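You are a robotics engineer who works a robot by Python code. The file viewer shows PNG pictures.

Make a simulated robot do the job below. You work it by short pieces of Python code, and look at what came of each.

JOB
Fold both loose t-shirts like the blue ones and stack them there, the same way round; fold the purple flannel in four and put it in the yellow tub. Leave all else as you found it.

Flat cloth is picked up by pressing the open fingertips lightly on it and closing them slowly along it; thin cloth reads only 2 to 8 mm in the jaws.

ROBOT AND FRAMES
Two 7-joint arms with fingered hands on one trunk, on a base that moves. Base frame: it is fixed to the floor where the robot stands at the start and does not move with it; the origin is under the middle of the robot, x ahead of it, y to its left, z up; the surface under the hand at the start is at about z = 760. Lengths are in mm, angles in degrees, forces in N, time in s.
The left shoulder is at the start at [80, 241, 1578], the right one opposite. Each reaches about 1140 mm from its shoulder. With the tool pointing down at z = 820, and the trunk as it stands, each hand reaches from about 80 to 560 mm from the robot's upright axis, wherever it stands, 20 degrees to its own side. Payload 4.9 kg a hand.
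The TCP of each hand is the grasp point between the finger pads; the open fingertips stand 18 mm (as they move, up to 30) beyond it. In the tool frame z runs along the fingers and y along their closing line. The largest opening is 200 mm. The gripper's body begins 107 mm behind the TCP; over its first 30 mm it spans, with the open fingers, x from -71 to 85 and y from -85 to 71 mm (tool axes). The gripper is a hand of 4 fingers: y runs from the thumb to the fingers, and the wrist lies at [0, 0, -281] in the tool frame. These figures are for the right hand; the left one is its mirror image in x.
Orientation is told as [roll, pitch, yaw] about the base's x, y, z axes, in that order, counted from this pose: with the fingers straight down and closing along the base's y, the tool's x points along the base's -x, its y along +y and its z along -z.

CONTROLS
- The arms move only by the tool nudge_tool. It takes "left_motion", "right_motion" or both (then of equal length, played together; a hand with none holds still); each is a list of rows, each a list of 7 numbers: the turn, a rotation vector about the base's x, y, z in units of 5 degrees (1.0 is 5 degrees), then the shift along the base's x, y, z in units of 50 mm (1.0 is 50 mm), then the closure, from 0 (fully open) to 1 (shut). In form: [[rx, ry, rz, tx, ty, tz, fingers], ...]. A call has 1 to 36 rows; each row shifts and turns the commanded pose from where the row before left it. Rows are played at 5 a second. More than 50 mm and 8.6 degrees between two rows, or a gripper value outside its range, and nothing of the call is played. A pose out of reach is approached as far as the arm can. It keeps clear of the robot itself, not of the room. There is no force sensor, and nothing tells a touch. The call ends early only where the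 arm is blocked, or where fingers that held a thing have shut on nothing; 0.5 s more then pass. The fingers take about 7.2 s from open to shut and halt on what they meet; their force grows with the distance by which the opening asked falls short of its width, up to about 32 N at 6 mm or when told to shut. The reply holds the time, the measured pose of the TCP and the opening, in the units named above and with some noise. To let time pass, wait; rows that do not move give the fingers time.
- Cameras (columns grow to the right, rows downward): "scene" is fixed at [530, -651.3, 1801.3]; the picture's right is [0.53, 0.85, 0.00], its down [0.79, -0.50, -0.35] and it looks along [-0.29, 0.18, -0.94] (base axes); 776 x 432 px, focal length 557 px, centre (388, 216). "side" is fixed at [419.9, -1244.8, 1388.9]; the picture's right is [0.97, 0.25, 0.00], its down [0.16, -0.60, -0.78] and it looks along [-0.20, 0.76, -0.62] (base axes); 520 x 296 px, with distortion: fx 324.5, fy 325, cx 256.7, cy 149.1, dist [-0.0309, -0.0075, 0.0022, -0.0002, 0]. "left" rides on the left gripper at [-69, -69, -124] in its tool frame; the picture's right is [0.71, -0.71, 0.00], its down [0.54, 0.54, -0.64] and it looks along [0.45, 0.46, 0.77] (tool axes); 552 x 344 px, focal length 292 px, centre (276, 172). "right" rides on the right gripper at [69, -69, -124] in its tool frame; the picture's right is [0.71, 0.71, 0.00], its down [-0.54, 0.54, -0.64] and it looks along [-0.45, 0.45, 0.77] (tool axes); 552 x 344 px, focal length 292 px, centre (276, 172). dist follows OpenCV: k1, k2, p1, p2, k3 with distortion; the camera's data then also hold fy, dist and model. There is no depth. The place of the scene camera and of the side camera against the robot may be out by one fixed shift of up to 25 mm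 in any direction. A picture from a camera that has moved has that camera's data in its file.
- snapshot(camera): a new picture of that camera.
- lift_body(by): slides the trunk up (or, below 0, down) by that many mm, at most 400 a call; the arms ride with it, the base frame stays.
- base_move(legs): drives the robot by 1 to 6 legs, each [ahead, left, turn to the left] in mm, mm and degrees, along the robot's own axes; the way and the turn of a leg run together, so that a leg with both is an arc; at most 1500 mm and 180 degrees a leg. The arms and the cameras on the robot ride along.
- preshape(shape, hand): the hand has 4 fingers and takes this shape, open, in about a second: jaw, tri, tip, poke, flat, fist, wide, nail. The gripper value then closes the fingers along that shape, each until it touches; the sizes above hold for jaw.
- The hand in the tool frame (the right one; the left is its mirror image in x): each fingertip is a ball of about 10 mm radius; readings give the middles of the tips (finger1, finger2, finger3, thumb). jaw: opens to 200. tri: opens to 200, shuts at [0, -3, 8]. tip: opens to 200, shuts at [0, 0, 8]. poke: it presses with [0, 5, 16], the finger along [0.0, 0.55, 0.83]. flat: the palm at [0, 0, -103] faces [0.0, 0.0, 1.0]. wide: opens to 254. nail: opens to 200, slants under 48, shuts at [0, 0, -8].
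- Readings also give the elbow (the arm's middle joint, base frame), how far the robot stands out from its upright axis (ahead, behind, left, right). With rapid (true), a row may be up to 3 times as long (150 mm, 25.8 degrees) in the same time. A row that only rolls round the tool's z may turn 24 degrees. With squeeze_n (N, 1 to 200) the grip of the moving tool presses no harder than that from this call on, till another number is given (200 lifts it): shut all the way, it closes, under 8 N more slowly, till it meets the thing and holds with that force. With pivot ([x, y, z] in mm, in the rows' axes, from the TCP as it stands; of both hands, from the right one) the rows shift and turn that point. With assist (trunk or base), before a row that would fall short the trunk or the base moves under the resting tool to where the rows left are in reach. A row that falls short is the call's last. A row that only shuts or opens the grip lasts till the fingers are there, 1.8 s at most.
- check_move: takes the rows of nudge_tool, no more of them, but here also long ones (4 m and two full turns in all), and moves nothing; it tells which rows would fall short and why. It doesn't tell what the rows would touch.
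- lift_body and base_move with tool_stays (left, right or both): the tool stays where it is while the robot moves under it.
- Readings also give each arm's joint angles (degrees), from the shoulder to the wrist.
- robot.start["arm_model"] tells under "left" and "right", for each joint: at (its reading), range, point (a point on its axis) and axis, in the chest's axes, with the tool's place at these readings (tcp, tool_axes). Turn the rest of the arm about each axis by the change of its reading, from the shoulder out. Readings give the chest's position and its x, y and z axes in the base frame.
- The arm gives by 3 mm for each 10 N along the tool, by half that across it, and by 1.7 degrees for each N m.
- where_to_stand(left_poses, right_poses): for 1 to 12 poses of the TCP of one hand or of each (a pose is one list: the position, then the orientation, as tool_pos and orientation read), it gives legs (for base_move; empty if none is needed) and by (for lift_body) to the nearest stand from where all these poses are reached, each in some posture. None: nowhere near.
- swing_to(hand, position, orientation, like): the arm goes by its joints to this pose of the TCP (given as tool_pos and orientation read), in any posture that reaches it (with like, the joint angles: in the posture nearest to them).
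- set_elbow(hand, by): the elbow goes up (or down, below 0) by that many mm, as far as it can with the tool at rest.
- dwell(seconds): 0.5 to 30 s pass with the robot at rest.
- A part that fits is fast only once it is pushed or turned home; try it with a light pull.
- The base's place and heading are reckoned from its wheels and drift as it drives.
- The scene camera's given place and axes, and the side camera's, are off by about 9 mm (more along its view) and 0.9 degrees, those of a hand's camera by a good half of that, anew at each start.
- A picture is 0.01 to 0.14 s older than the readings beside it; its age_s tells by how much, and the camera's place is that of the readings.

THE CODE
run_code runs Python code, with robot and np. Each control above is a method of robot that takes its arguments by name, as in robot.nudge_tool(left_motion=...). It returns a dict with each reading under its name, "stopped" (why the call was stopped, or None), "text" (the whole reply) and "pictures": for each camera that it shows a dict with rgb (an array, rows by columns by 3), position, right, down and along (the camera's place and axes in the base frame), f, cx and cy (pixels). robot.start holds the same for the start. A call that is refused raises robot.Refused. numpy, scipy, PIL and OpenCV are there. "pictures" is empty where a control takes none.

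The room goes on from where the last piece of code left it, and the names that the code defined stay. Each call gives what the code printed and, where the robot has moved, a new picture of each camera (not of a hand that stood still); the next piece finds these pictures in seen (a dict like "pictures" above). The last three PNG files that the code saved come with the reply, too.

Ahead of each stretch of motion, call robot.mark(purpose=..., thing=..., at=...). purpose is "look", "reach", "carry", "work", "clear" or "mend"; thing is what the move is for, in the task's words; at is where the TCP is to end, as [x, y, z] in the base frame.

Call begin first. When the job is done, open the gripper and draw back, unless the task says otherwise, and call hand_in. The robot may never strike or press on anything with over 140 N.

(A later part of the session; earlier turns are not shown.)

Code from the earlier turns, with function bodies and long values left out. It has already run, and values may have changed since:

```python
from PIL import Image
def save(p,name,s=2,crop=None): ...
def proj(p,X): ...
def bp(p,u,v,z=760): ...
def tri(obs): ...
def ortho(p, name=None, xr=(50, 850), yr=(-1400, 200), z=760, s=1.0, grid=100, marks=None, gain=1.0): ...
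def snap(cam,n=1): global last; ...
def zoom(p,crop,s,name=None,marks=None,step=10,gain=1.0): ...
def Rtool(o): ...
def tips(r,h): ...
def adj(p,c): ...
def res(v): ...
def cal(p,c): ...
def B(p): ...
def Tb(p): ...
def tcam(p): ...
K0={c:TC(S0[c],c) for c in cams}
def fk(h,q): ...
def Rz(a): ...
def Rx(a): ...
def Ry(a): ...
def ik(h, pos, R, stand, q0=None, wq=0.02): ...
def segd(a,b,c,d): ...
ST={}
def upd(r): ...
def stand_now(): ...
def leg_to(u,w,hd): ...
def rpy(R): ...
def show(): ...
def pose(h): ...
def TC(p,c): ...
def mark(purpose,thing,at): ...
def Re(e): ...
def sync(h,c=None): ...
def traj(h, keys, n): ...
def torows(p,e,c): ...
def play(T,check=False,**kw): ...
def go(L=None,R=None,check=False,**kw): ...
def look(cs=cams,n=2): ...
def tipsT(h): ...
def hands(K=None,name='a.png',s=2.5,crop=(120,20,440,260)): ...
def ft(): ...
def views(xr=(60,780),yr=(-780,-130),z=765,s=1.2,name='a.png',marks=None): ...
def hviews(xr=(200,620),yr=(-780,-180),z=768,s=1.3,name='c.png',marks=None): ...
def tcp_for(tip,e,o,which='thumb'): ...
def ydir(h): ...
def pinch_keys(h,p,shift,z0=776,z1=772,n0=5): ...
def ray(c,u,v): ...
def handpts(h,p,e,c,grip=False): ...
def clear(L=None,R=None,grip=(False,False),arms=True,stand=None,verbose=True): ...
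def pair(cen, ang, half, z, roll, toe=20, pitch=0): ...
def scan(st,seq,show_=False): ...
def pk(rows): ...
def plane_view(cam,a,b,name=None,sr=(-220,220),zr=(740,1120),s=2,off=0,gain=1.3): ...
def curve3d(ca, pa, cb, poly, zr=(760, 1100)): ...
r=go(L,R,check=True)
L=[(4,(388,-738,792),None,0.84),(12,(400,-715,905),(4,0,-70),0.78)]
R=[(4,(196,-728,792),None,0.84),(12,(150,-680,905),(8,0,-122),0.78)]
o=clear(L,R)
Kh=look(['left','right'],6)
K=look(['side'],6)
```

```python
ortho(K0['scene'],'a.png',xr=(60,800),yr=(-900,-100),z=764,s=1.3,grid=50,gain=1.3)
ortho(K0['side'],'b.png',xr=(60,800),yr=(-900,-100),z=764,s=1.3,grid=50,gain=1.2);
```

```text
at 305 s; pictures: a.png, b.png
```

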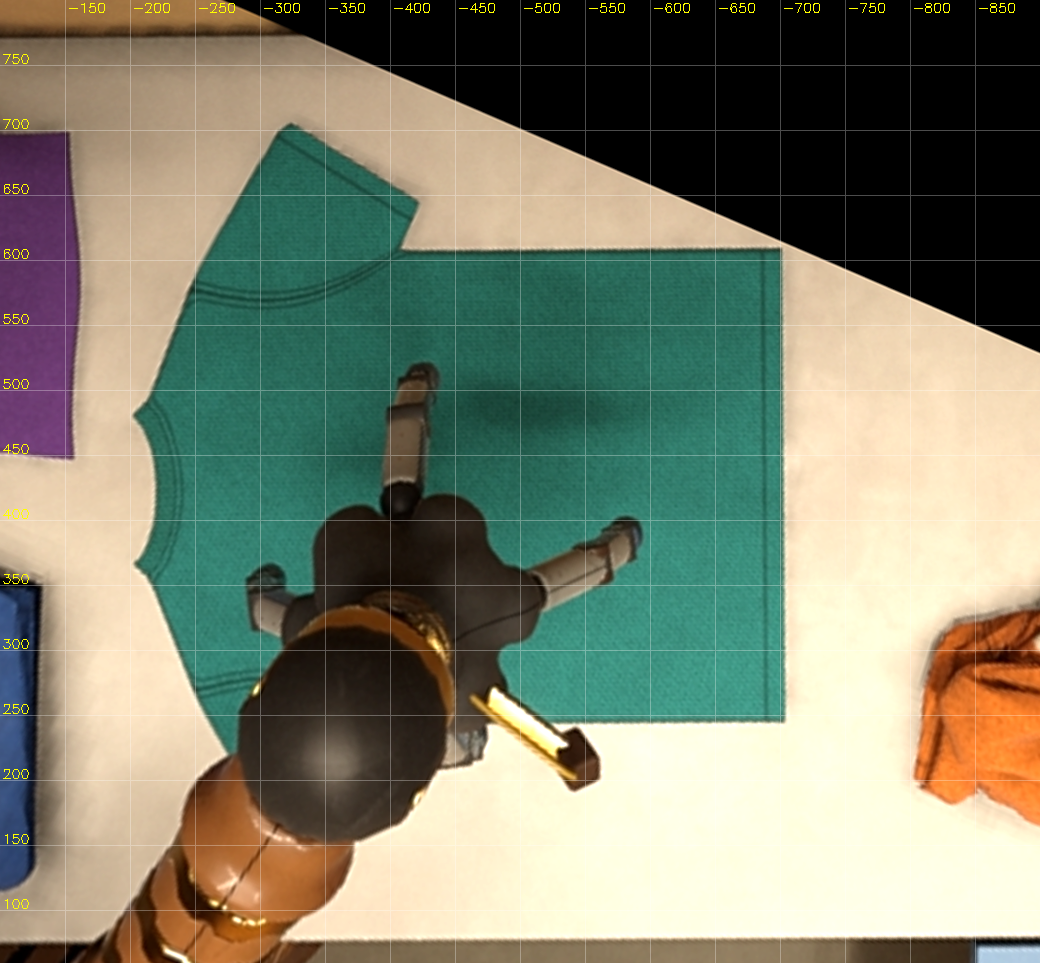

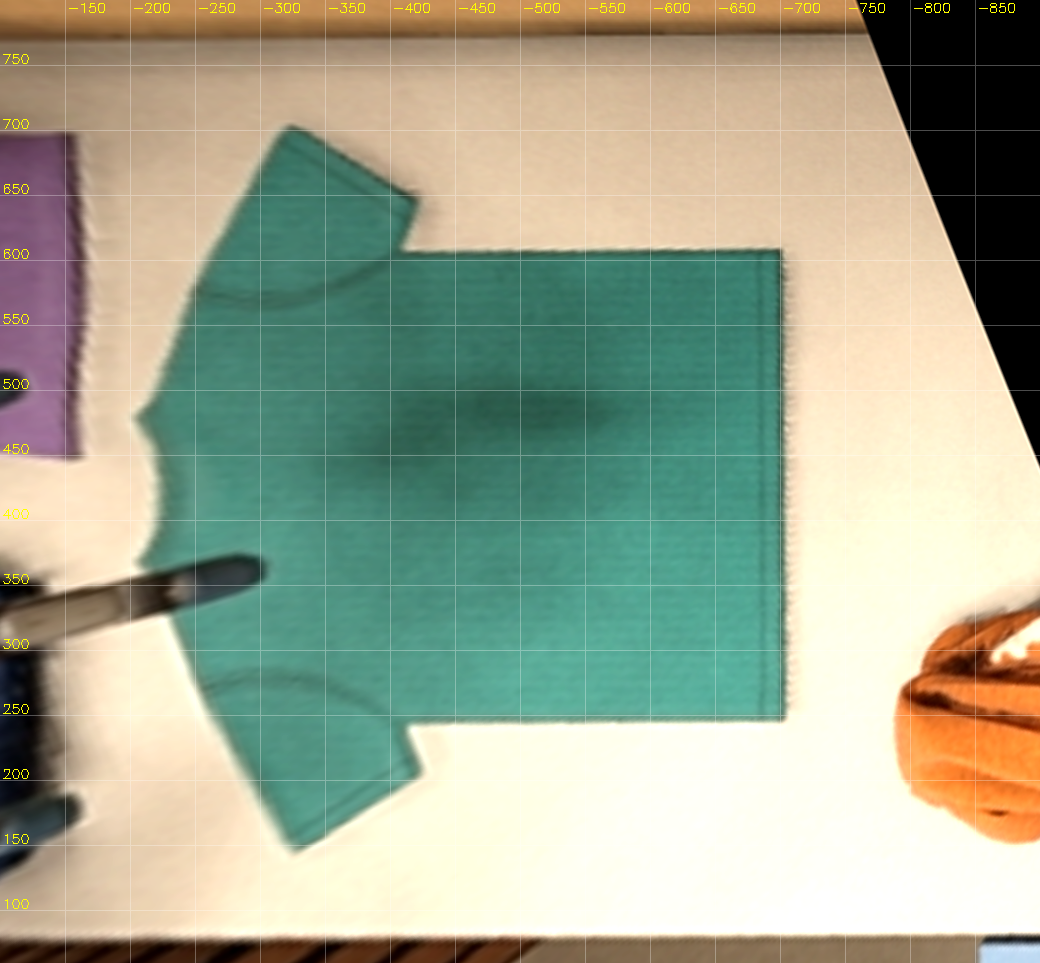

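```python
L=[(11,(335,-430,860),(0,0,-45),0.9),(17,(308,-338,800),(0,0,-35),0.93),(20,(308,-336,779),None,0.93),(22,(309,-332,778),None,0.93),(31,(318,-215,778),None,0.93),(35,(330,-225,850),(0,0,-42),0.88)]
o=clear(L,None); r=go(L,None,check=True)
if 'every row is in reach' in r['text'] and o[:,1].min()>10:
    mark('mend','green t-shirt',(318,-215,778)); go(L,None)
    K=views(xr=(80,520),yr=(-800,-140),z=768,s=1.25)
```

```text
gap [ 81  82  87  84  79  81  83  64  54  57  68  81  93  97 100 105 108 109 109 108 108 110 112 117 126 139 154 171 186 200 209 213 212 211 212 214]
zmin 758.0 881.0
ikerr 0.0 0.0 L j6 -97.0 -75.0 j7 77.0 106.0 R j6 -82.0 -82.0 j7 25.0 25.0
left max step mm/deg 36.2 3.1 rows 35
every row is in reach
left fingertips at the last pose, as now bent (base frame): [[391.0, -383.0, 863.0], [321.0, -251.0, 843.0], [202.0, -161.0, 864.0], [272.0, -292.0, 843.0]]
left max step mm/deg 36.2 3.1 rows 35
left err [-0.3  0.1  0.8]
left T [ 329.7 -224.9  850.8] rpy [  0.1  -0.1 -41.9] w 21.6 q [-57. -35.  30. 115.  16. -84.  93.] elb [  34.   50. 1210.]
right T [ 149.8 -679.3  905.8] rpy [   7.7   -0.3 -121.5] w 44.8 q [ -8. -39.   1. 129.  -2. -83.  24.] elb [-290. -607. 1226.]
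t 313.1 stand [ -54.3 -382.2  -14.9 1598.5] stopped None
at 313 s; pictures: scene, left, side, a.png
```

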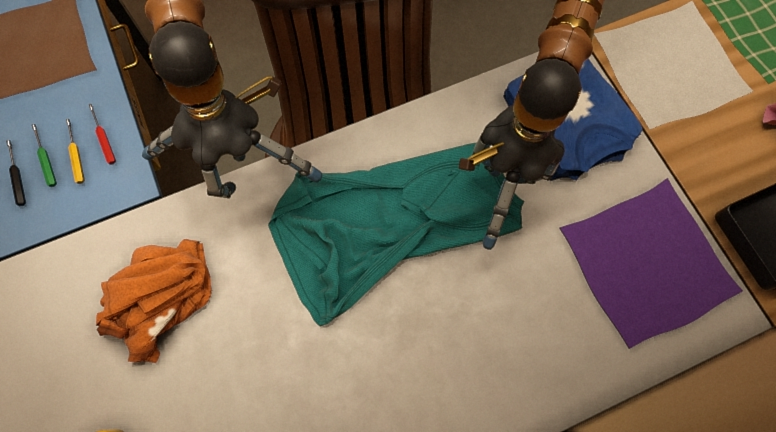

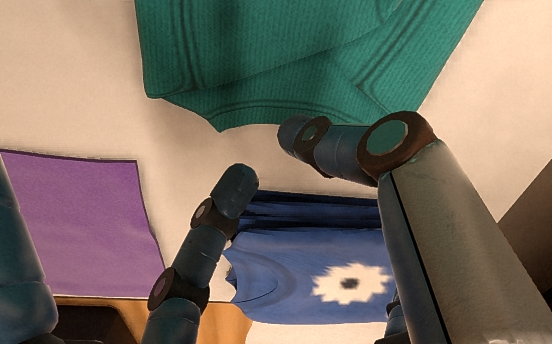

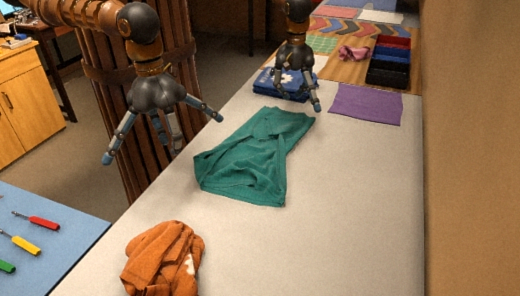

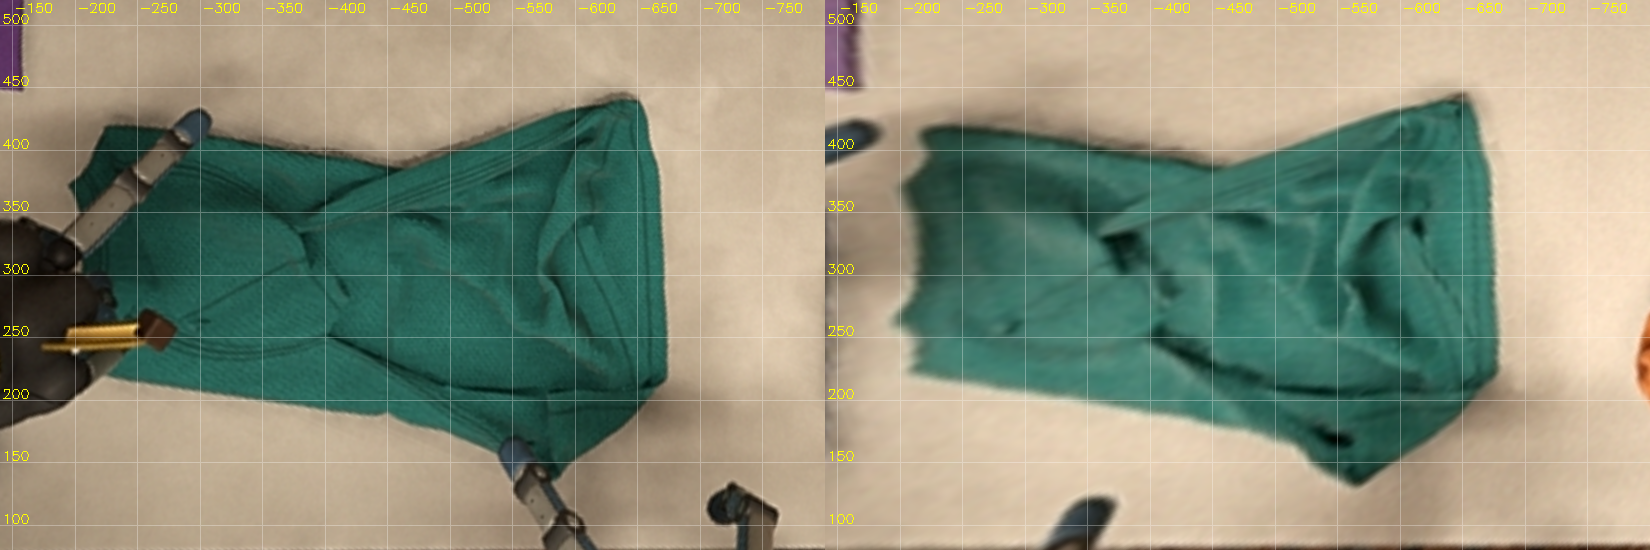

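```python
K=look(['scene','side'],10); Kh=look(['right'],6)
ortho(K['scene'],'a.png',xr=(110,470),yr=(-700,-340),z=770,s=3,grid=25,gain=1.7)
zoom(K['side'],(185,135,305,215),11,'b.png',gain=1.6)
zoom(Kh['right'],(252,0,552,130),5,'c.png',gain=1.8);
```

```text
at 313 s; pictures: a.png, b.png, c.png
```

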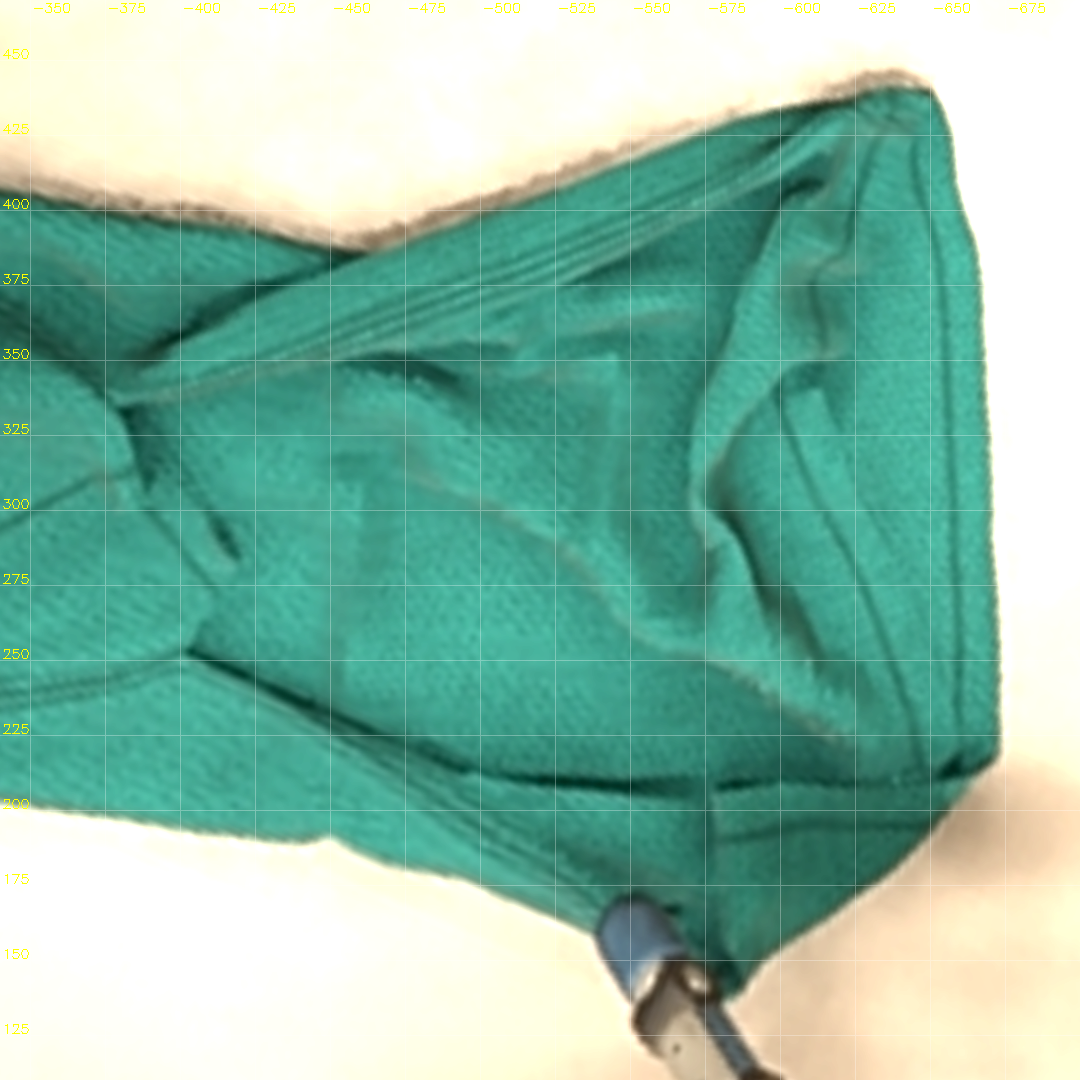

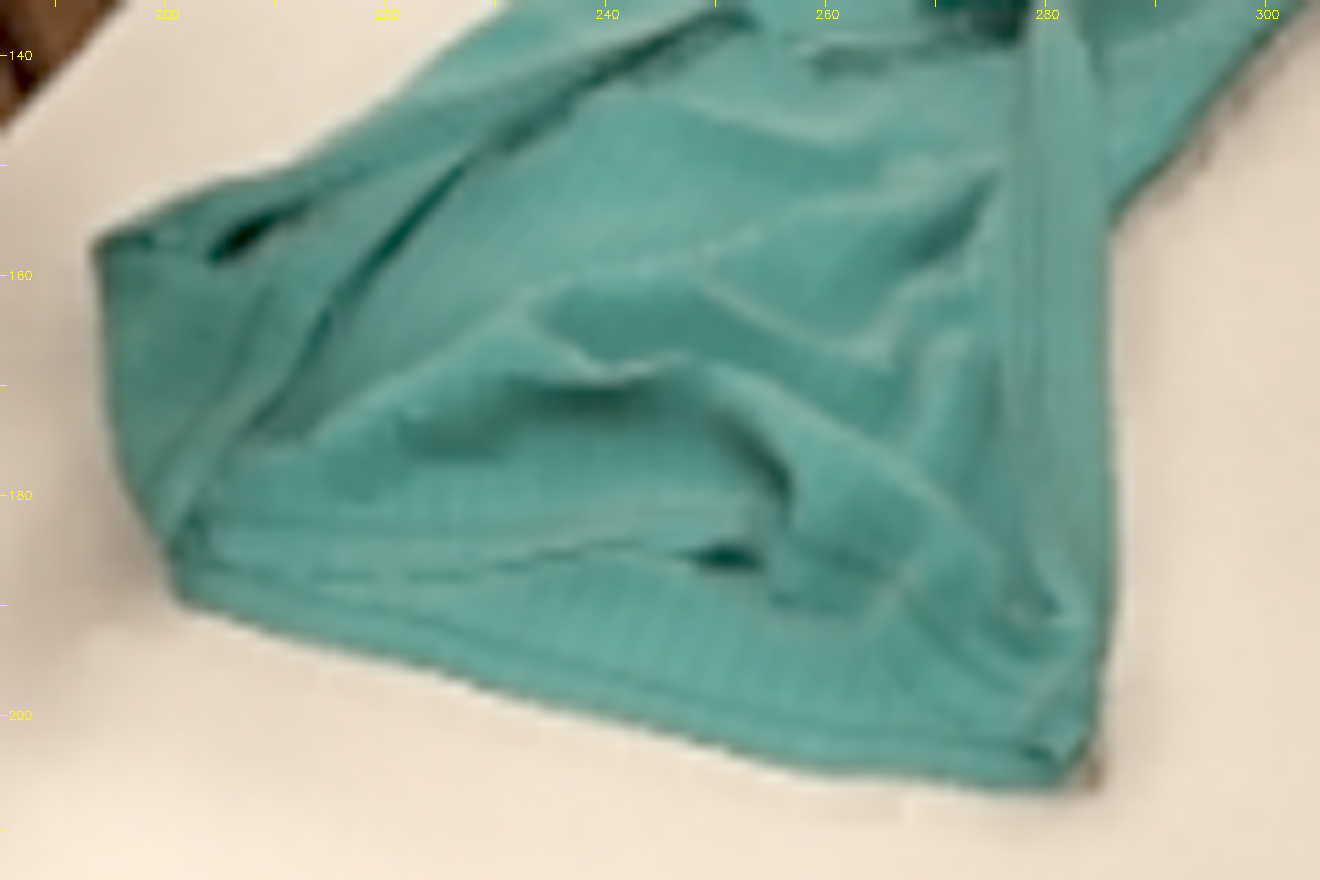

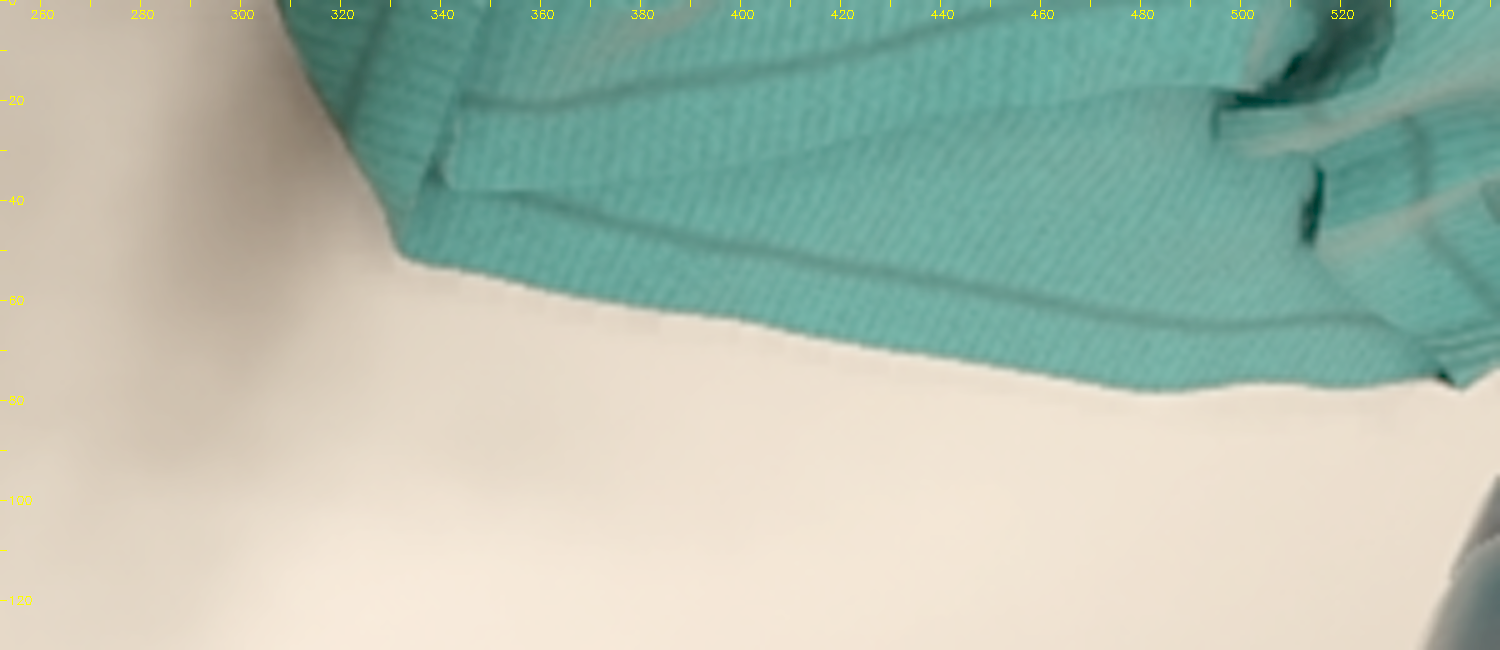

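```python
Image.fromarray(np.hstack([zoom(K['scene'],(262,165,342,245),9.5,gain=1.8),zoom(K['side'],(188,145,236,193),15.84,gain=1.7)[:760]])).save('a.png')
for nm,P,b in [('T',(207,-577),(210.5,160.5)),('G',(137,-585),(193.3,157)),('H',(214,-673),(201,189)),('F',(438,-652),(283,206))]:
    uv=proj(K['scene'],np.array([*P,770.])); r=tri([(K['side'],*b),(K['scene'],*uv)]); print(nm,uv.round(1),r[0].round(),np.round(r[1],1))
```

```text
T [312.4 201.4] [ 205. -579.  784.] [7.1 7.1]
G [296.2 172.9] [ 145. -585.  787.] [0. 0.]
H [267.4 223. ] [ 215. -673.  766.] [2.6 2.6]
F [319.  325.5] [ 440. -652.  770.] [1.6 1.6]
at 313 s; pictures: a.png
```

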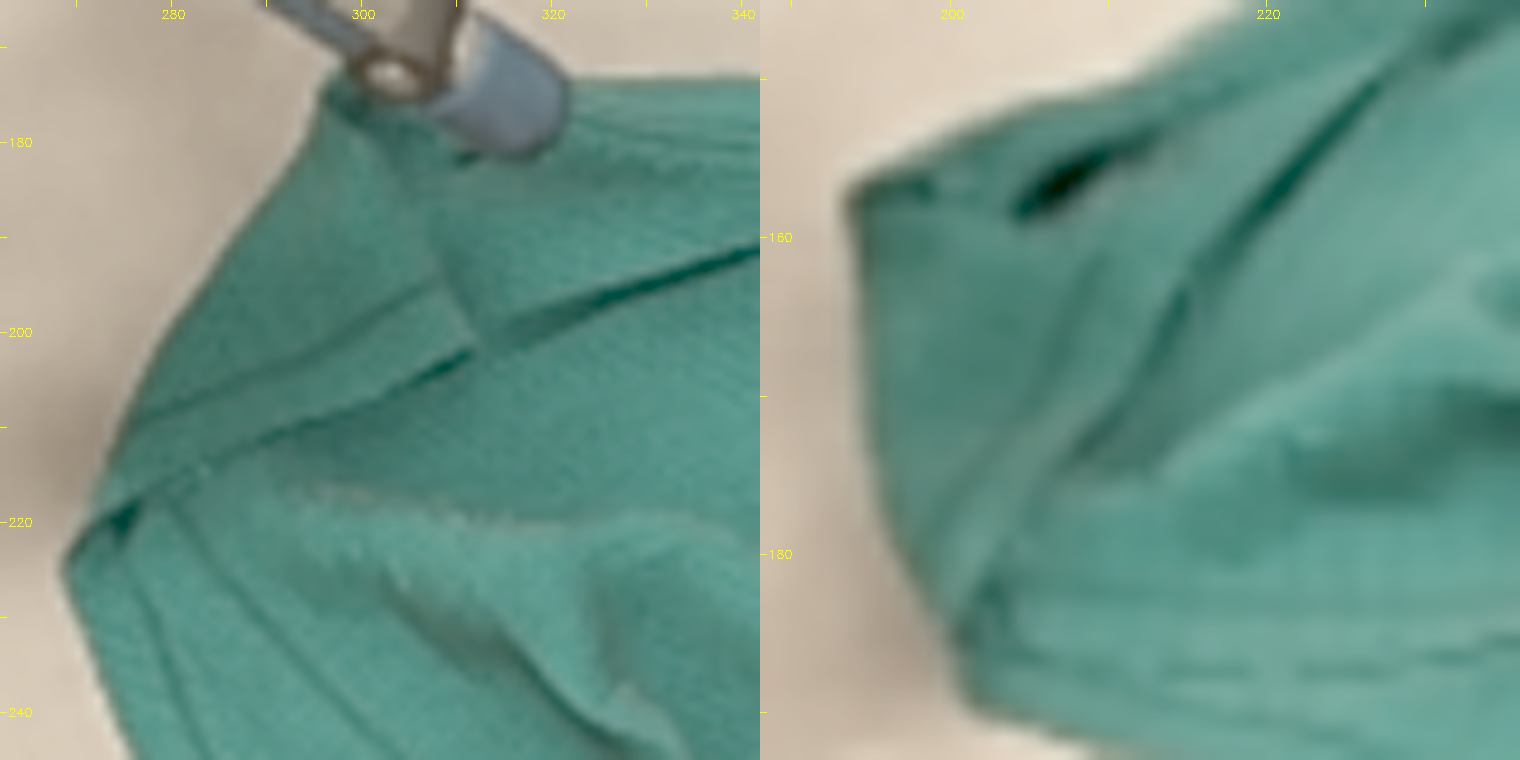

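```python
L=[(15,(424,-632,822),(0,0,-129),0.79)]
R=[(15,(218,-572,835),(4,0,-52),0.95)]
o=clear(L,R); r=go(L,R,check=True)
if 'every row is in reach' in r['text'] and o[:,1].min()>10:
    mark('reach','green t-shirt hem corners',(415,-630,772)); go(L,R)
    Kh=look(['left','right'],3)
    Image.fromarray(np.hstack([ortho(Kh['left'],None,xr=(320,500),yr=(-720,-540),z=768,s=4,grid=25,gain=1.3,marks=list(tipsT('left'))),ortho(Kh['right'],None,xr=(100,280),yr=(-700,-520),z=778,s=4,grid=25,gain=1.4,marks=list(tipsT('right')))])).save('b.png')
```

```text
gap [214 208 190 166 139 114  98  94  60  32  15   7   8  14  13  13]
zmin 802.0 814.0
ikerr 0.0 0.0 L j6 -91.0 -84.0 j7 6.0 93.0 R j6 -83.0 -81.0 j7 -22.0 25.0
left max step mm/deg 41.8 8.7 rows 15
right max step mm/deg 14.5 7.0 rows 15
every row is in reach
left fingertips at the last pose, as now bent (base frame): [[229.0, -788.0, 835.0], [350.0, -703.0, 815.0], [442.0, -588.0, 836.0], [321.0, -672.0, 815.0]]
right fingertips at the last pose, as now bent (base frame): [[64.0, -476.0, 847.0], [166.0, -586.0, 829.0], [213.0, -728.0, 849.0], [113.0, -617.0, 825.0]]
at 313 s; pictures: scene, side
```

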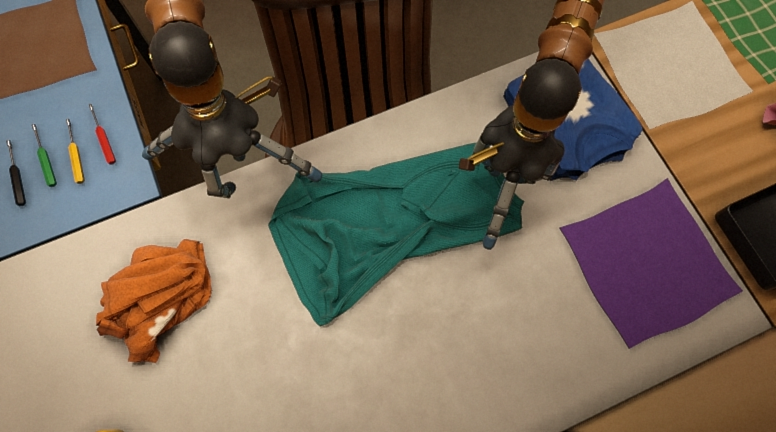

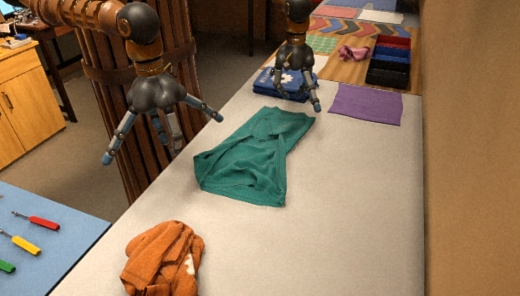

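```python
L=[(17,(424,-632,822),(0,0,-126),0.79)]
R=[(17,(218,-572,835),(4,0,-78),0.95)]
o=clear(L,R); r=go(L,R,check=True)
if 'every row is in reach' in r['text'] and o[:,1].min()>10:
    mark('reach','green t-shirt hem corners',(415,-630,772)); go(L,R)
    Kh=look(['left','right'],3)
    Image.fromarray(np.hstack([ortho(Kh['left'],None,xr=(320,500),yr=(-720,-540),z=768,s=4,grid=25,gain=1.3,marks=list(tipsT('left'))),ortho(Kh['right'],None,xr=(100,280),yr=(-700,-520),z=778,s=4,grid=25,gain=1.4,marks=list(tipsT('right')))])).save('b.png')
```

```text
gap [214 209 195 174 150 123  97  79  73  61  37  20  12  12  17  23  19  17]
zmin 802.0 814.0
ikerr 0.0 0.0 L j6 -91.0 -84.0 j7 9.0 93.0 R j6 -82.0 -82.0 j7 -0.0 25.0
left max step mm/deg 36.9 7.4 rows 17
right max step mm/deg 12.8 3.9 rows 17
every row is in reach
left fingertips at the last pose, as now bent (base frame): [[235.0, -793.0, 835.0], [351.0, -702.0, 815.0], [436.0, -582.0, 836.0], [320.0, -673.0, 815.0]]
right fingertips at the last pose, as now bent (base frame): [[127.0, -456.0, 847.0], [171.0, -599.0, 829.0], [150.0, -747.0, 849.0], [109.0, -604.0, 825.0]]
left max step mm/deg 36.9 7.4 rows 17
right max step mm/deg 12.8 3.9 rows 17
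left err [-1.   0.6  1.2]
right err [-0.5 -0.2  0.2]
left T [ 423.  -631.4  823.2] rpy [   0.     0.4 -125.9] w 39.6 q [-68.  20.  44.  68. -14. -84.   7.] elb [ 133. -350. 1191.]
right T [ 217.5 -572.2  835.2] rpy [  4.   -0.2 -77.8] w 11.6 q [-24. -27.  -3. 114.  -1. -83.  -1.] elb [-205. -659. 1181.]
t 317.7 stand [ -54.3 -382.2  -14.9 1598.7] stopped None
at 318 s; pictures: scene, right, left, side, b.png
```

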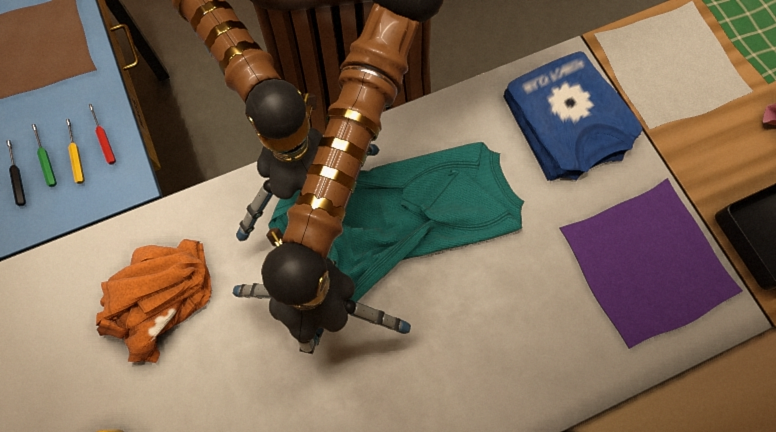

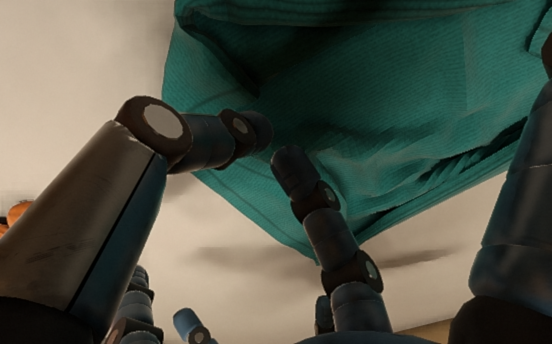

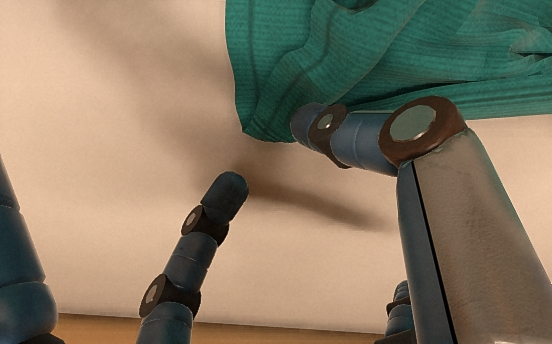

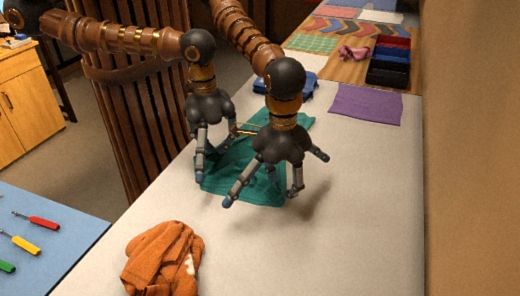

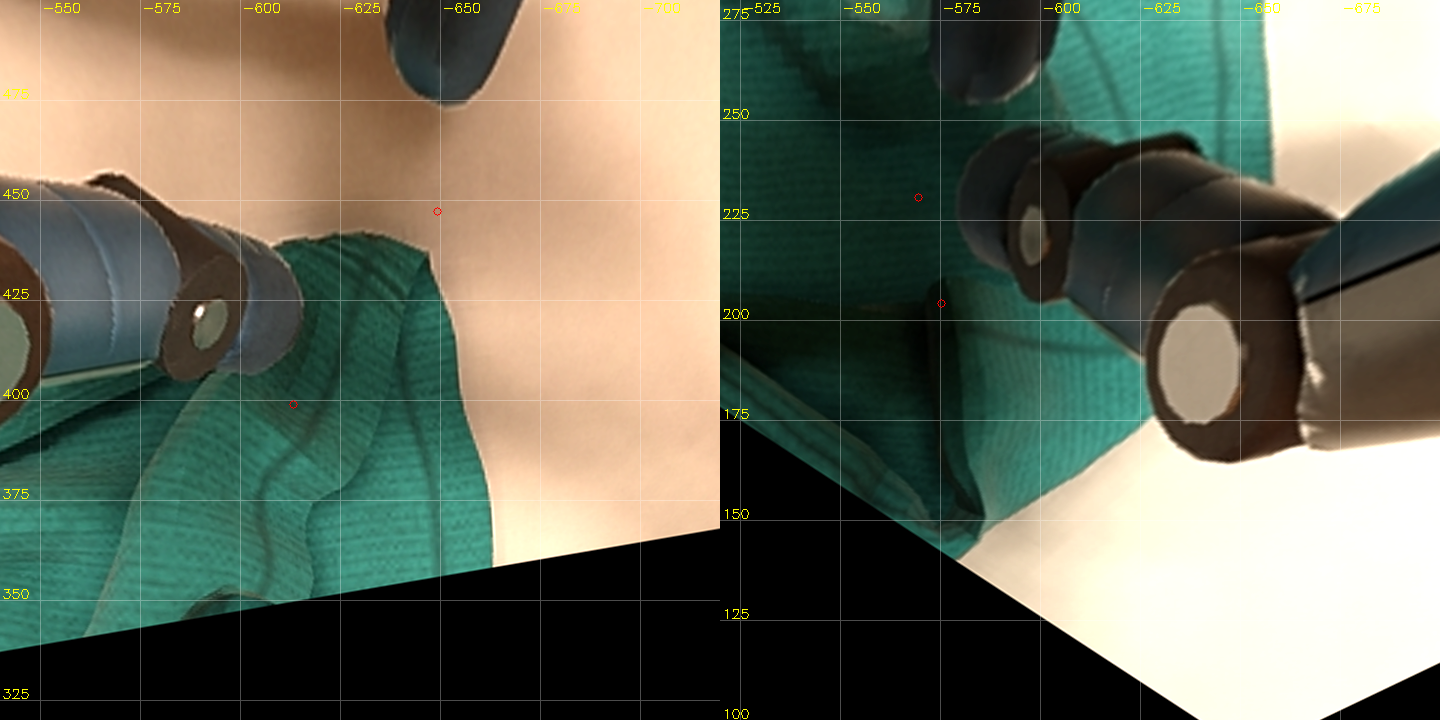

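```python
def corner_keys(h,tip,psi,outer,r0=6,r1=14,out=11,span=54,end=24,n0=5,zc=769.5):
    # outer finger starts 'out' beyond the corner tip, inner finger presses and stays; returns keys
    s=1 if outer=='f2' else -1; y=np.array([-np.sin(np.radians(psi)),np.cos(np.radians(psi))])*s
    tip=np.array(tip,float); e0=(-s*r0,0,psi); e1=(-s*r1,0,psi); em=(-s*(r0*0.7+r1*0.3),0,psi); o=span-20
    p0=tcp_for((*(tip+out*y),zc+0.5),e0,o,outer); pm=tcp_for((*(tip+(out-(out+end)*0.5)*y),zc-2),em,o/2,outer); p1=tcp_for((*(tip-end*y),zc-2),e1,2,outer)
    return [(n0,p0,e0,1-o/200),(n0+4,pm,em,1-o/400),(n0+8,p1,e1,1.0),(n0+12,None,None,1.0)]
L=corner_keys('left',(437,-647),-126,'f2')
R=[(12,None,None,None),(17,(228,-560,792),None,None),(24,(160,-625,790),None,None),(29,(112,-668,787),None,None),(35,(112,-660,835),(4,0,-60),0.82)]
o=clear(L,R); r=go(L,R,check=True)
if 'every row is in reach' in r['text'] and o[:,1].min()>5:
    mark('mend','green t-shirt hem corners',(112,-668,787)); go(L,R,squeeze_n=9); ft()
    Kh=look(['left','right'],3); K=look(['scene','side'],3)
    Image.fromarray(np.hstack([ortho(k,None,xr=(60,300),yr=(-740,-500),z=768,s=2.4,grid=25,gain=1.3,marks=list(tipsT('right'))) for k in (K['side'],Kh['right'],Kh['left'])])).save('b.png')
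```

```text
gap [ 14  14  14  11  10  12  12  13  12  13  14  18  21  23  24  26  29  30  33  41  52  62  68  75  83  92 103 114 123 126 126 126 126 126 127 128]
zmin 755.0 766.0
ikerr 0.0 0.0 L j6 -84.0 -79.0 j7 5.0 7.0 R j6 -82.0 -69.0 j7 -22.0 1.0
left max step mm/deg 12.1 1.9 rows 35
right max step mm/deg 17.8 4.3 rows 35
every row is in reach
left fingertips at the last pose, as now bent (base frame): [[224.0, -789.0, 791.0], [342.0, -700.0, 764.0], [426.0, -578.0, 792.0], [300.0, -660.0, 778.0]]
right fingertips at the last pose, as now bent (base frame): [[-33.0, -543.0, 845.0], [35.0, -669.0, 829.0], [76.0, -805.0, 845.0], [10.0, -680.0, 827.0]]
left max step mm/deg 12.1 1.9 rows 35
right max step mm/deg 17.8 4.3 rows 35
left err [-0.3  0.5  0.9]
right err [-0.5 -0.2  0.4]
left T [ 410.2 -627.3  778.8] rpy [ -13.7    0.4 -126.1] w 20.0 q [-56.  32.  42.  42. -21. -82.   6.] elb [ 197. -410. 1237.]
right T [ 111.5 -660.2  835.4] rpy [  3.9  -0.2 -59.7] w 35.6 q [-32. -42.  10. 120.   8. -74. -23.] elb [-298. -721. 1241.]
t 325.1 stand [ -54.3 -382.2  -14.9 1598.8] stopped None
tips L [-114.3   -0.3    6.7   -0.2    9.     2.2  114.9   -0.5    5.4    0.   -12.4    4.3] 
tips R [ 144.3   -0.2  -12.     0.4   27.6    8.1 -146.    -0.2  -13.1    0.4  -27.     8.5]
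at 325 s; pictures: scene, right, left, side, b.png
```

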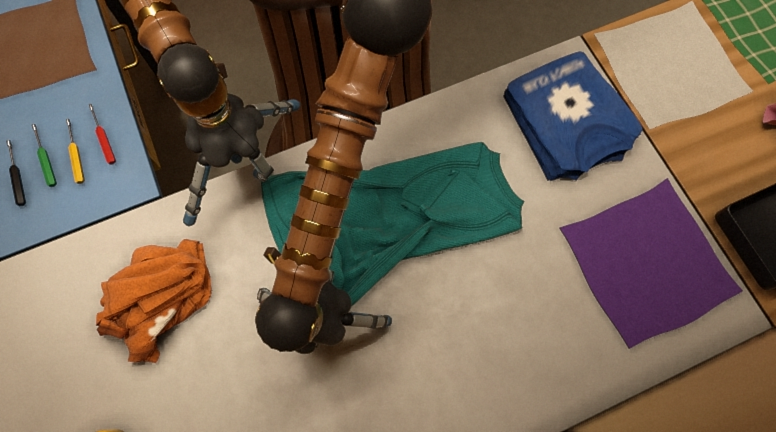

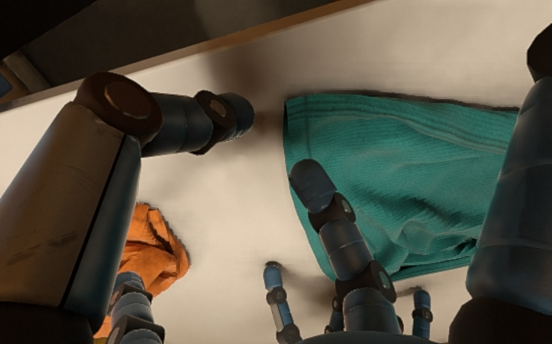

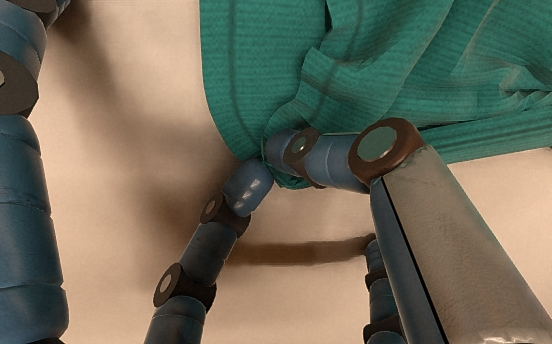

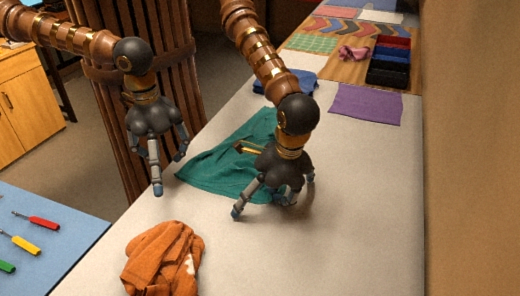

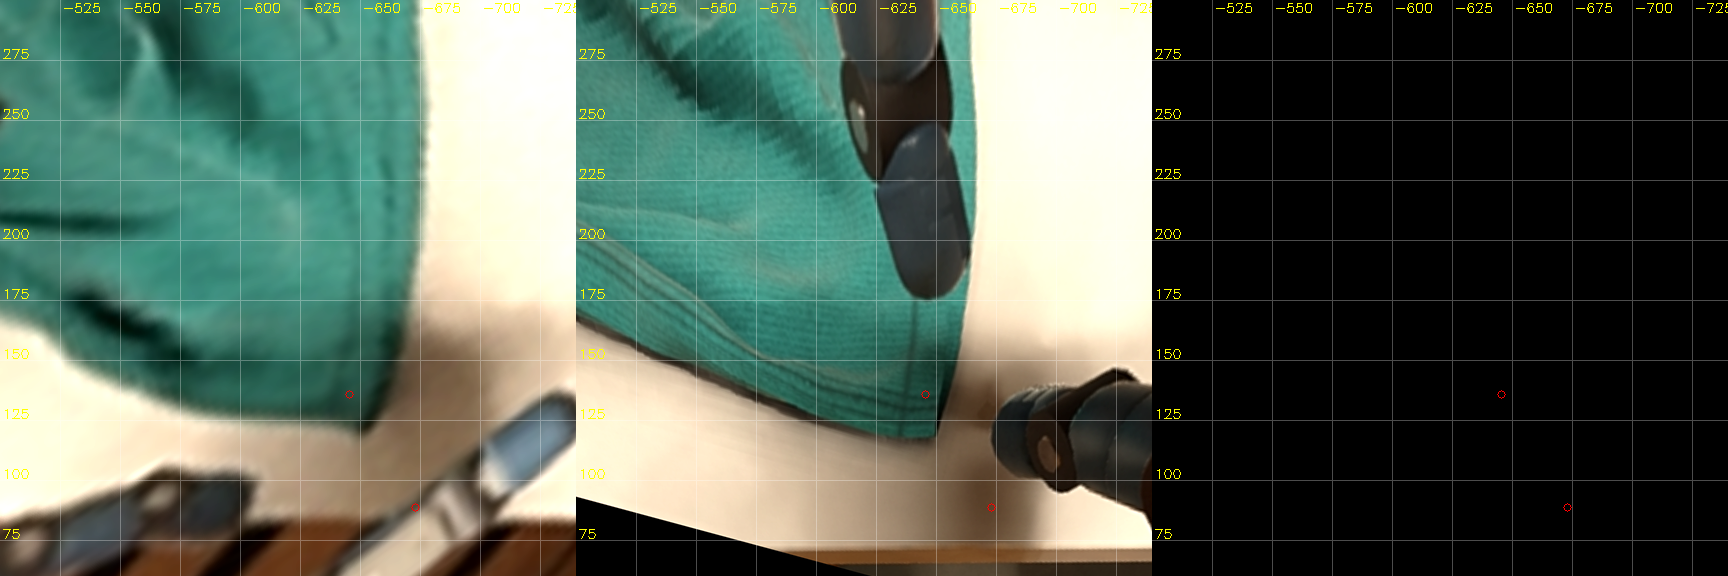

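```python
R=corner_keys('right',(118,-650),-58,'thumb')
mark('reach','green t-shirt near hem corner',R[-2][1]); go(None,R,squeeze_n=9); ft()
if ST['right_width']>6:
    L=[(7,(442,-625,850),(-14,0,-115),None),(14,(458,-662,800),(-8,0,-112),None)]
    R=[(7,(128,-632,850),(14,0,-65),None),(14,(124,-668,800),(10,0,-68),None)]
    o=clear(L,R,grip=(True,True)); r=go(L,R,check=True)
    if 'every row is in reach' in r['text'] and o[:,1].min()>5:
        mark('work','green t-shirt hem',L[-1][1]); go(L,R)
K=views(xr=(80,520),yr=(-800,-140),z=768,s=1.25)
```

```text
right max step mm/deg 17.2 1.9 rows 17
right err [-0.3 -0.5  0.3]
left T [ 410.2 -627.3  778.8] rpy [ -13.7    0.4 -126.1] w 20.0 q [-56.  32.  42.  42. -21. -82.   6.] elb [ 197. -410. 1237.]
right T [ 145.4 -633.1  778.2] rpy [ 13.7  -0.2 -57.8] w 18.8 q [-33. -40.   9. 110.  13. -58. -27.] elb [-283. -720. 1230.]
t 328.6 stand [ -54.3 -382.2  -14.9 1598.8] stopped None
tips L [-114.3   -0.3    6.7   -0.2    9.     2.2  114.9   -0.5    5.4    0.   -12.4    4.3] 
tips R [ 127.6    0.6    0.9   -0.4    8.1    1.6 -116.5   -0.1    7.6   -0.2  -10.4    4.5]
gap [107 110 120 134 146 158 168 175 179 180 180 179 177 176 175]
zmin 756.0 756.0
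ikerr 0.0 0.0 L j6 -94.0 -78.0 j7 5.0 17.0 R j6 -63.0 -57.0 j7 -26.0 -19.0
left max step mm/deg 16.5 2.2 rows 14
right max step mm/deg 15.7 1.3 rows 14
every row is in reach
left fingertips at the last pose, as now bent (base frame): [[307.0, -821.0, 795.0], [373.0, -726.0, 798.0], [421.0, -621.0, 795.0], [354.0, -716.0, 799.0]]
right fingertips at the last pose, as now bent (base frame): [[2.0, -560.0, 799.0], [41.0, -682.0, 800.0], [64.0, -796.0, 794.0], [24.0, -687.0, 795.0]]
left max step mm/deg 16.5 2.2 rows 14
right max step mm/deg 15.7 1.3 rows 14
left err [-0.   0.3  0.7]
right err [ 0.2 -0.2  0.4]
left T [ 458.  -661.7  800.7] rpy [  -8.     0.3 -112. ] w 19.6 q [-54.  36.  44.  41. -23. -78.  17.] elb [ 215. -426. 1255.]
right T [ 124.2 -668.2  800.4] rpy [ 10.3  -0.2 -67.6] w 18.4 q [-28. -42.  10. 114.  11. -63. -20.] elb [-303. -706. 1242.]
t 331.8 stand [ -54.3 -382.2  -14.9 1599.1] stopped None
at 332 s; pictures: scene, right, left, side, a.png
```

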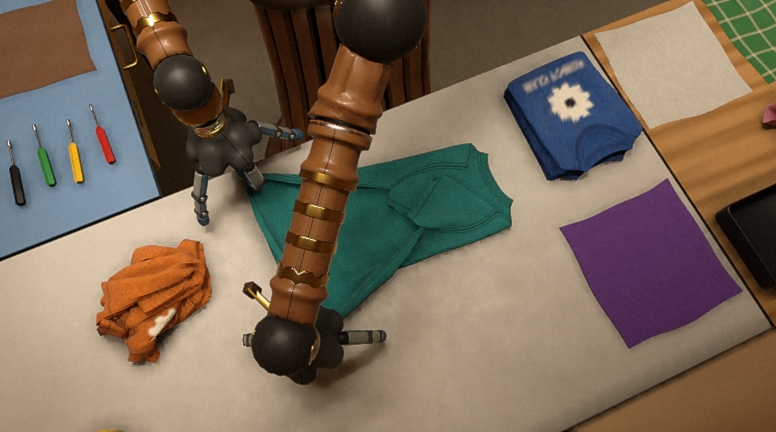

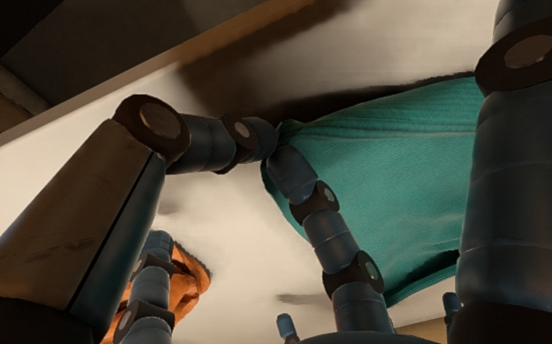

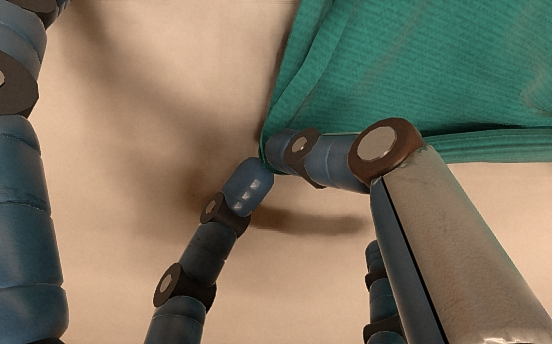

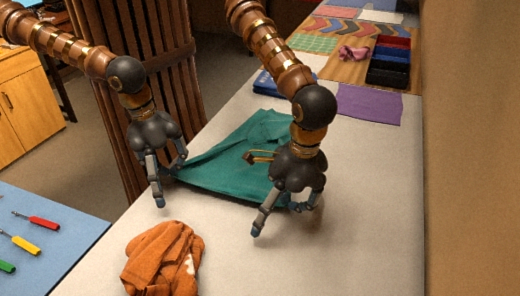

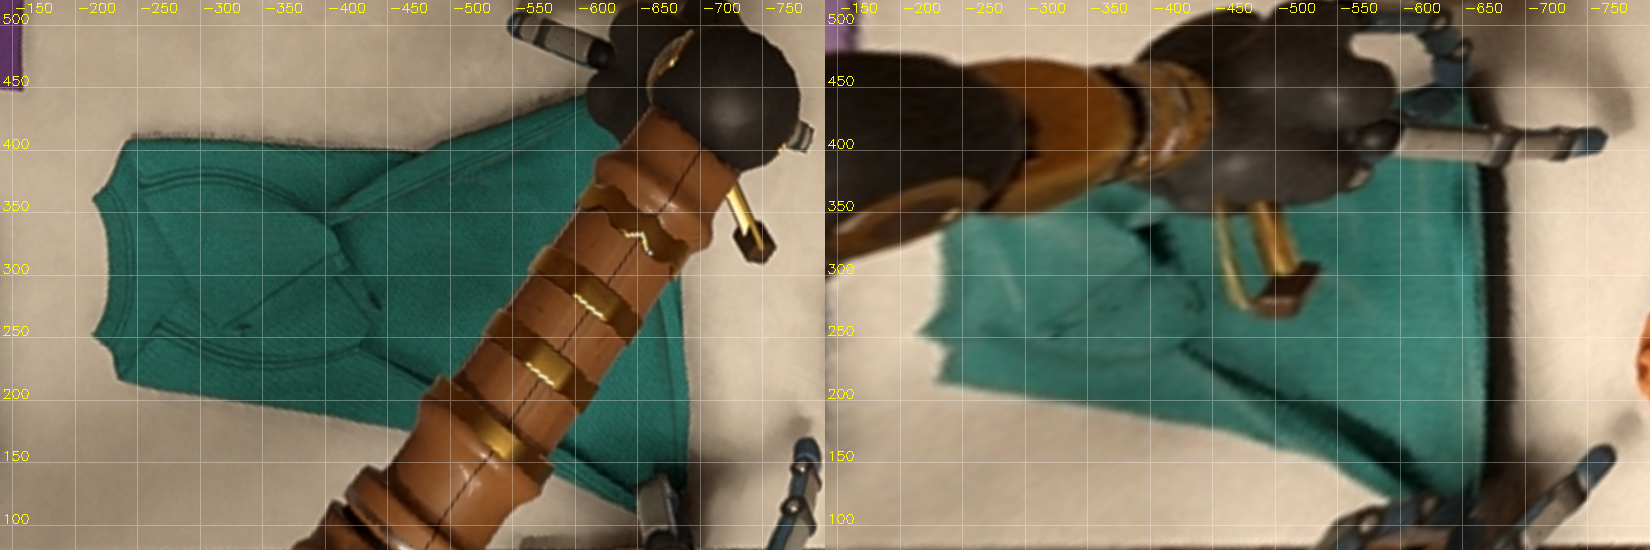

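```python
L=[(4,(458,-668,783),None,None)]
R=[(4,(128,-674,786),None,None),(9,(165,-684,822),(4,0,-62),None),(13,(215,-692,822),(-6,0,-56),None),(19,(264,-698,785),(-14,0,-52),None)]
o=clear(L,R,grip=(True,True)); r=go(L,R,check=True)
if 'every row is in reach' in r['text'] and o[:,1].min()>5:
    mark('work','green t-shirt near flap',R[-1][1]); go(L,R)
    K=look(['scene','side'],3); Kh=look(['left','right'],3)
    Image.fromarray(np.hstack([ortho(k,None,xr=(100,500),yr=(-760,-380),z=770,s=1.5,grid=50,gain=g) for k,g in ((K['scene'],1.4),(K['side'],1.3),(Kh['right'],1.5))])).save('a.png')
```

```text
gap [175 175 174 173 171 166 157 146 133 120 105  86  68  53  39  25  13   4  -2  -3]
zmin 762.0 763.0
ikerr 0.0 0.0 L j6 -78.0 -74.0 j7 17.0 18.0 R j6 -94.0 -61.0 j7 -34.0 -20.0
left max step mm/deg 6.2 0.0 rows 19
right max step mm/deg 13.8 3.2 rows 19
every row is in reach
left fingertips at the last pose, as now bent (base frame): [[307.0, -827.0, 778.0], [372.0, -732.0, 781.0], [421.0, -627.0, 778.0], [353.0, -721.0, 782.0]]
right fingertips at the last pose, as now bent (base frame): [[103.0, -622.0, 784.0], [175.0, -728.0, 781.0], [226.0, -833.0, 779.0], [158.0, -738.0, 784.0]]
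at 332 s; pictures: scene, side
```

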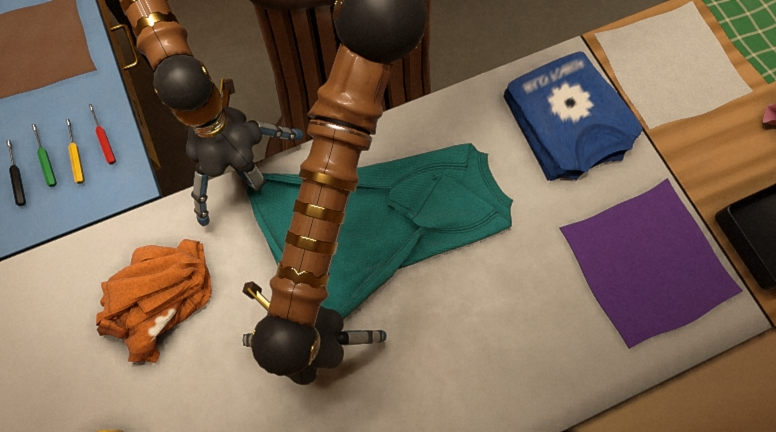

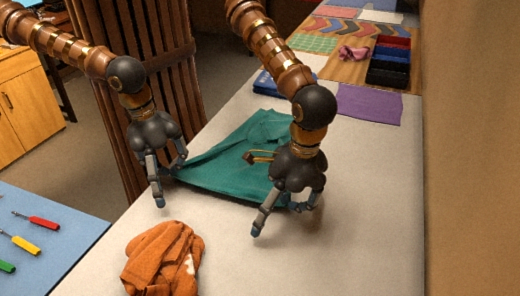

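```python
R=[(4,(128,-674,786),None,None),(9,(165,-684,822),(8,0,-64),None),(13,(215,-692,822),(5,0,-58),None),(19,(264,-698,786),(3,0,-54),None)]
o=clear(L,R,grip=(True,True)); r=go(L,R,check=True)
if 'every row is in reach' in r['text'] and o[:,1].min()>5:
    mark('work','green t-shirt near flap',R[-1][1]); go(L,R)
    K=look(['scene','side'],3); Kh=look(['left','right'],3)
    Image.fromarray(np.hstack([ortho(k,None,xr=(100,500),yr=(-760,-380),z=770,s=1.5,grid=50,gain=g) for k,g in ((K['scene'],1.4),(K['side'],1.3),(Kh['right'],1.5))])).save('a.png')
```

```text
gap [175 175 174 173 171 167 159 150 139 129 116 100  85  72  60  47  35  26  20  17]
zmin 762.0 764.0
ikerr 0.0 0.0 L j6 -78.0 -74.0 j7 17.0 18.0 R j6 -80.0 -61.0 j7 -36.0 -20.0
left max step mm/deg 6.2 0.0 rows 19
right max step mm/deg 13.8 1.9 rows 19
every row is in reach
left fingertips at the last pose, as now bent (base frame): [[307.0, -827.0, 778.0], [372.0, -732.0, 781.0], [421.0, -627.0, 778.0], [353.0, -721.0, 782.0]]
right fingertips at the last pose, as now bent (base frame): [[107.0, -620.0, 785.0], [176.0, -728.0, 785.0], [224.0, -834.0, 780.0], [159.0, -738.0, 782.0]]
left max step mm/deg 6.2 0.0 rows 19
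right max step mm/deg 13.8 1.9 rows 19
left err [-0.6  0.3  0.4]
right err [-0.4  0.1 -0.3]
left T [ 457.4 -667.7  783.4] rpy [  -7.9    0.3 -112. ] w 19.6 q [-50.  38.  43.  33. -25. -73.  19.] elb [ 234. -433. 1267.]
right T [ 263.6 -697.9  785.7] rpy [  2.9   0.  -54. ] w 18.4 q [-38. -21.  24. 101.  10. -79. -36.] elb [-151. -702. 1169.]
t 336.2 stand [ -54.3 -382.2  -14.9 1599.1] stopped None
at 337 s; pictures: scene, right, left, side, a.png
```

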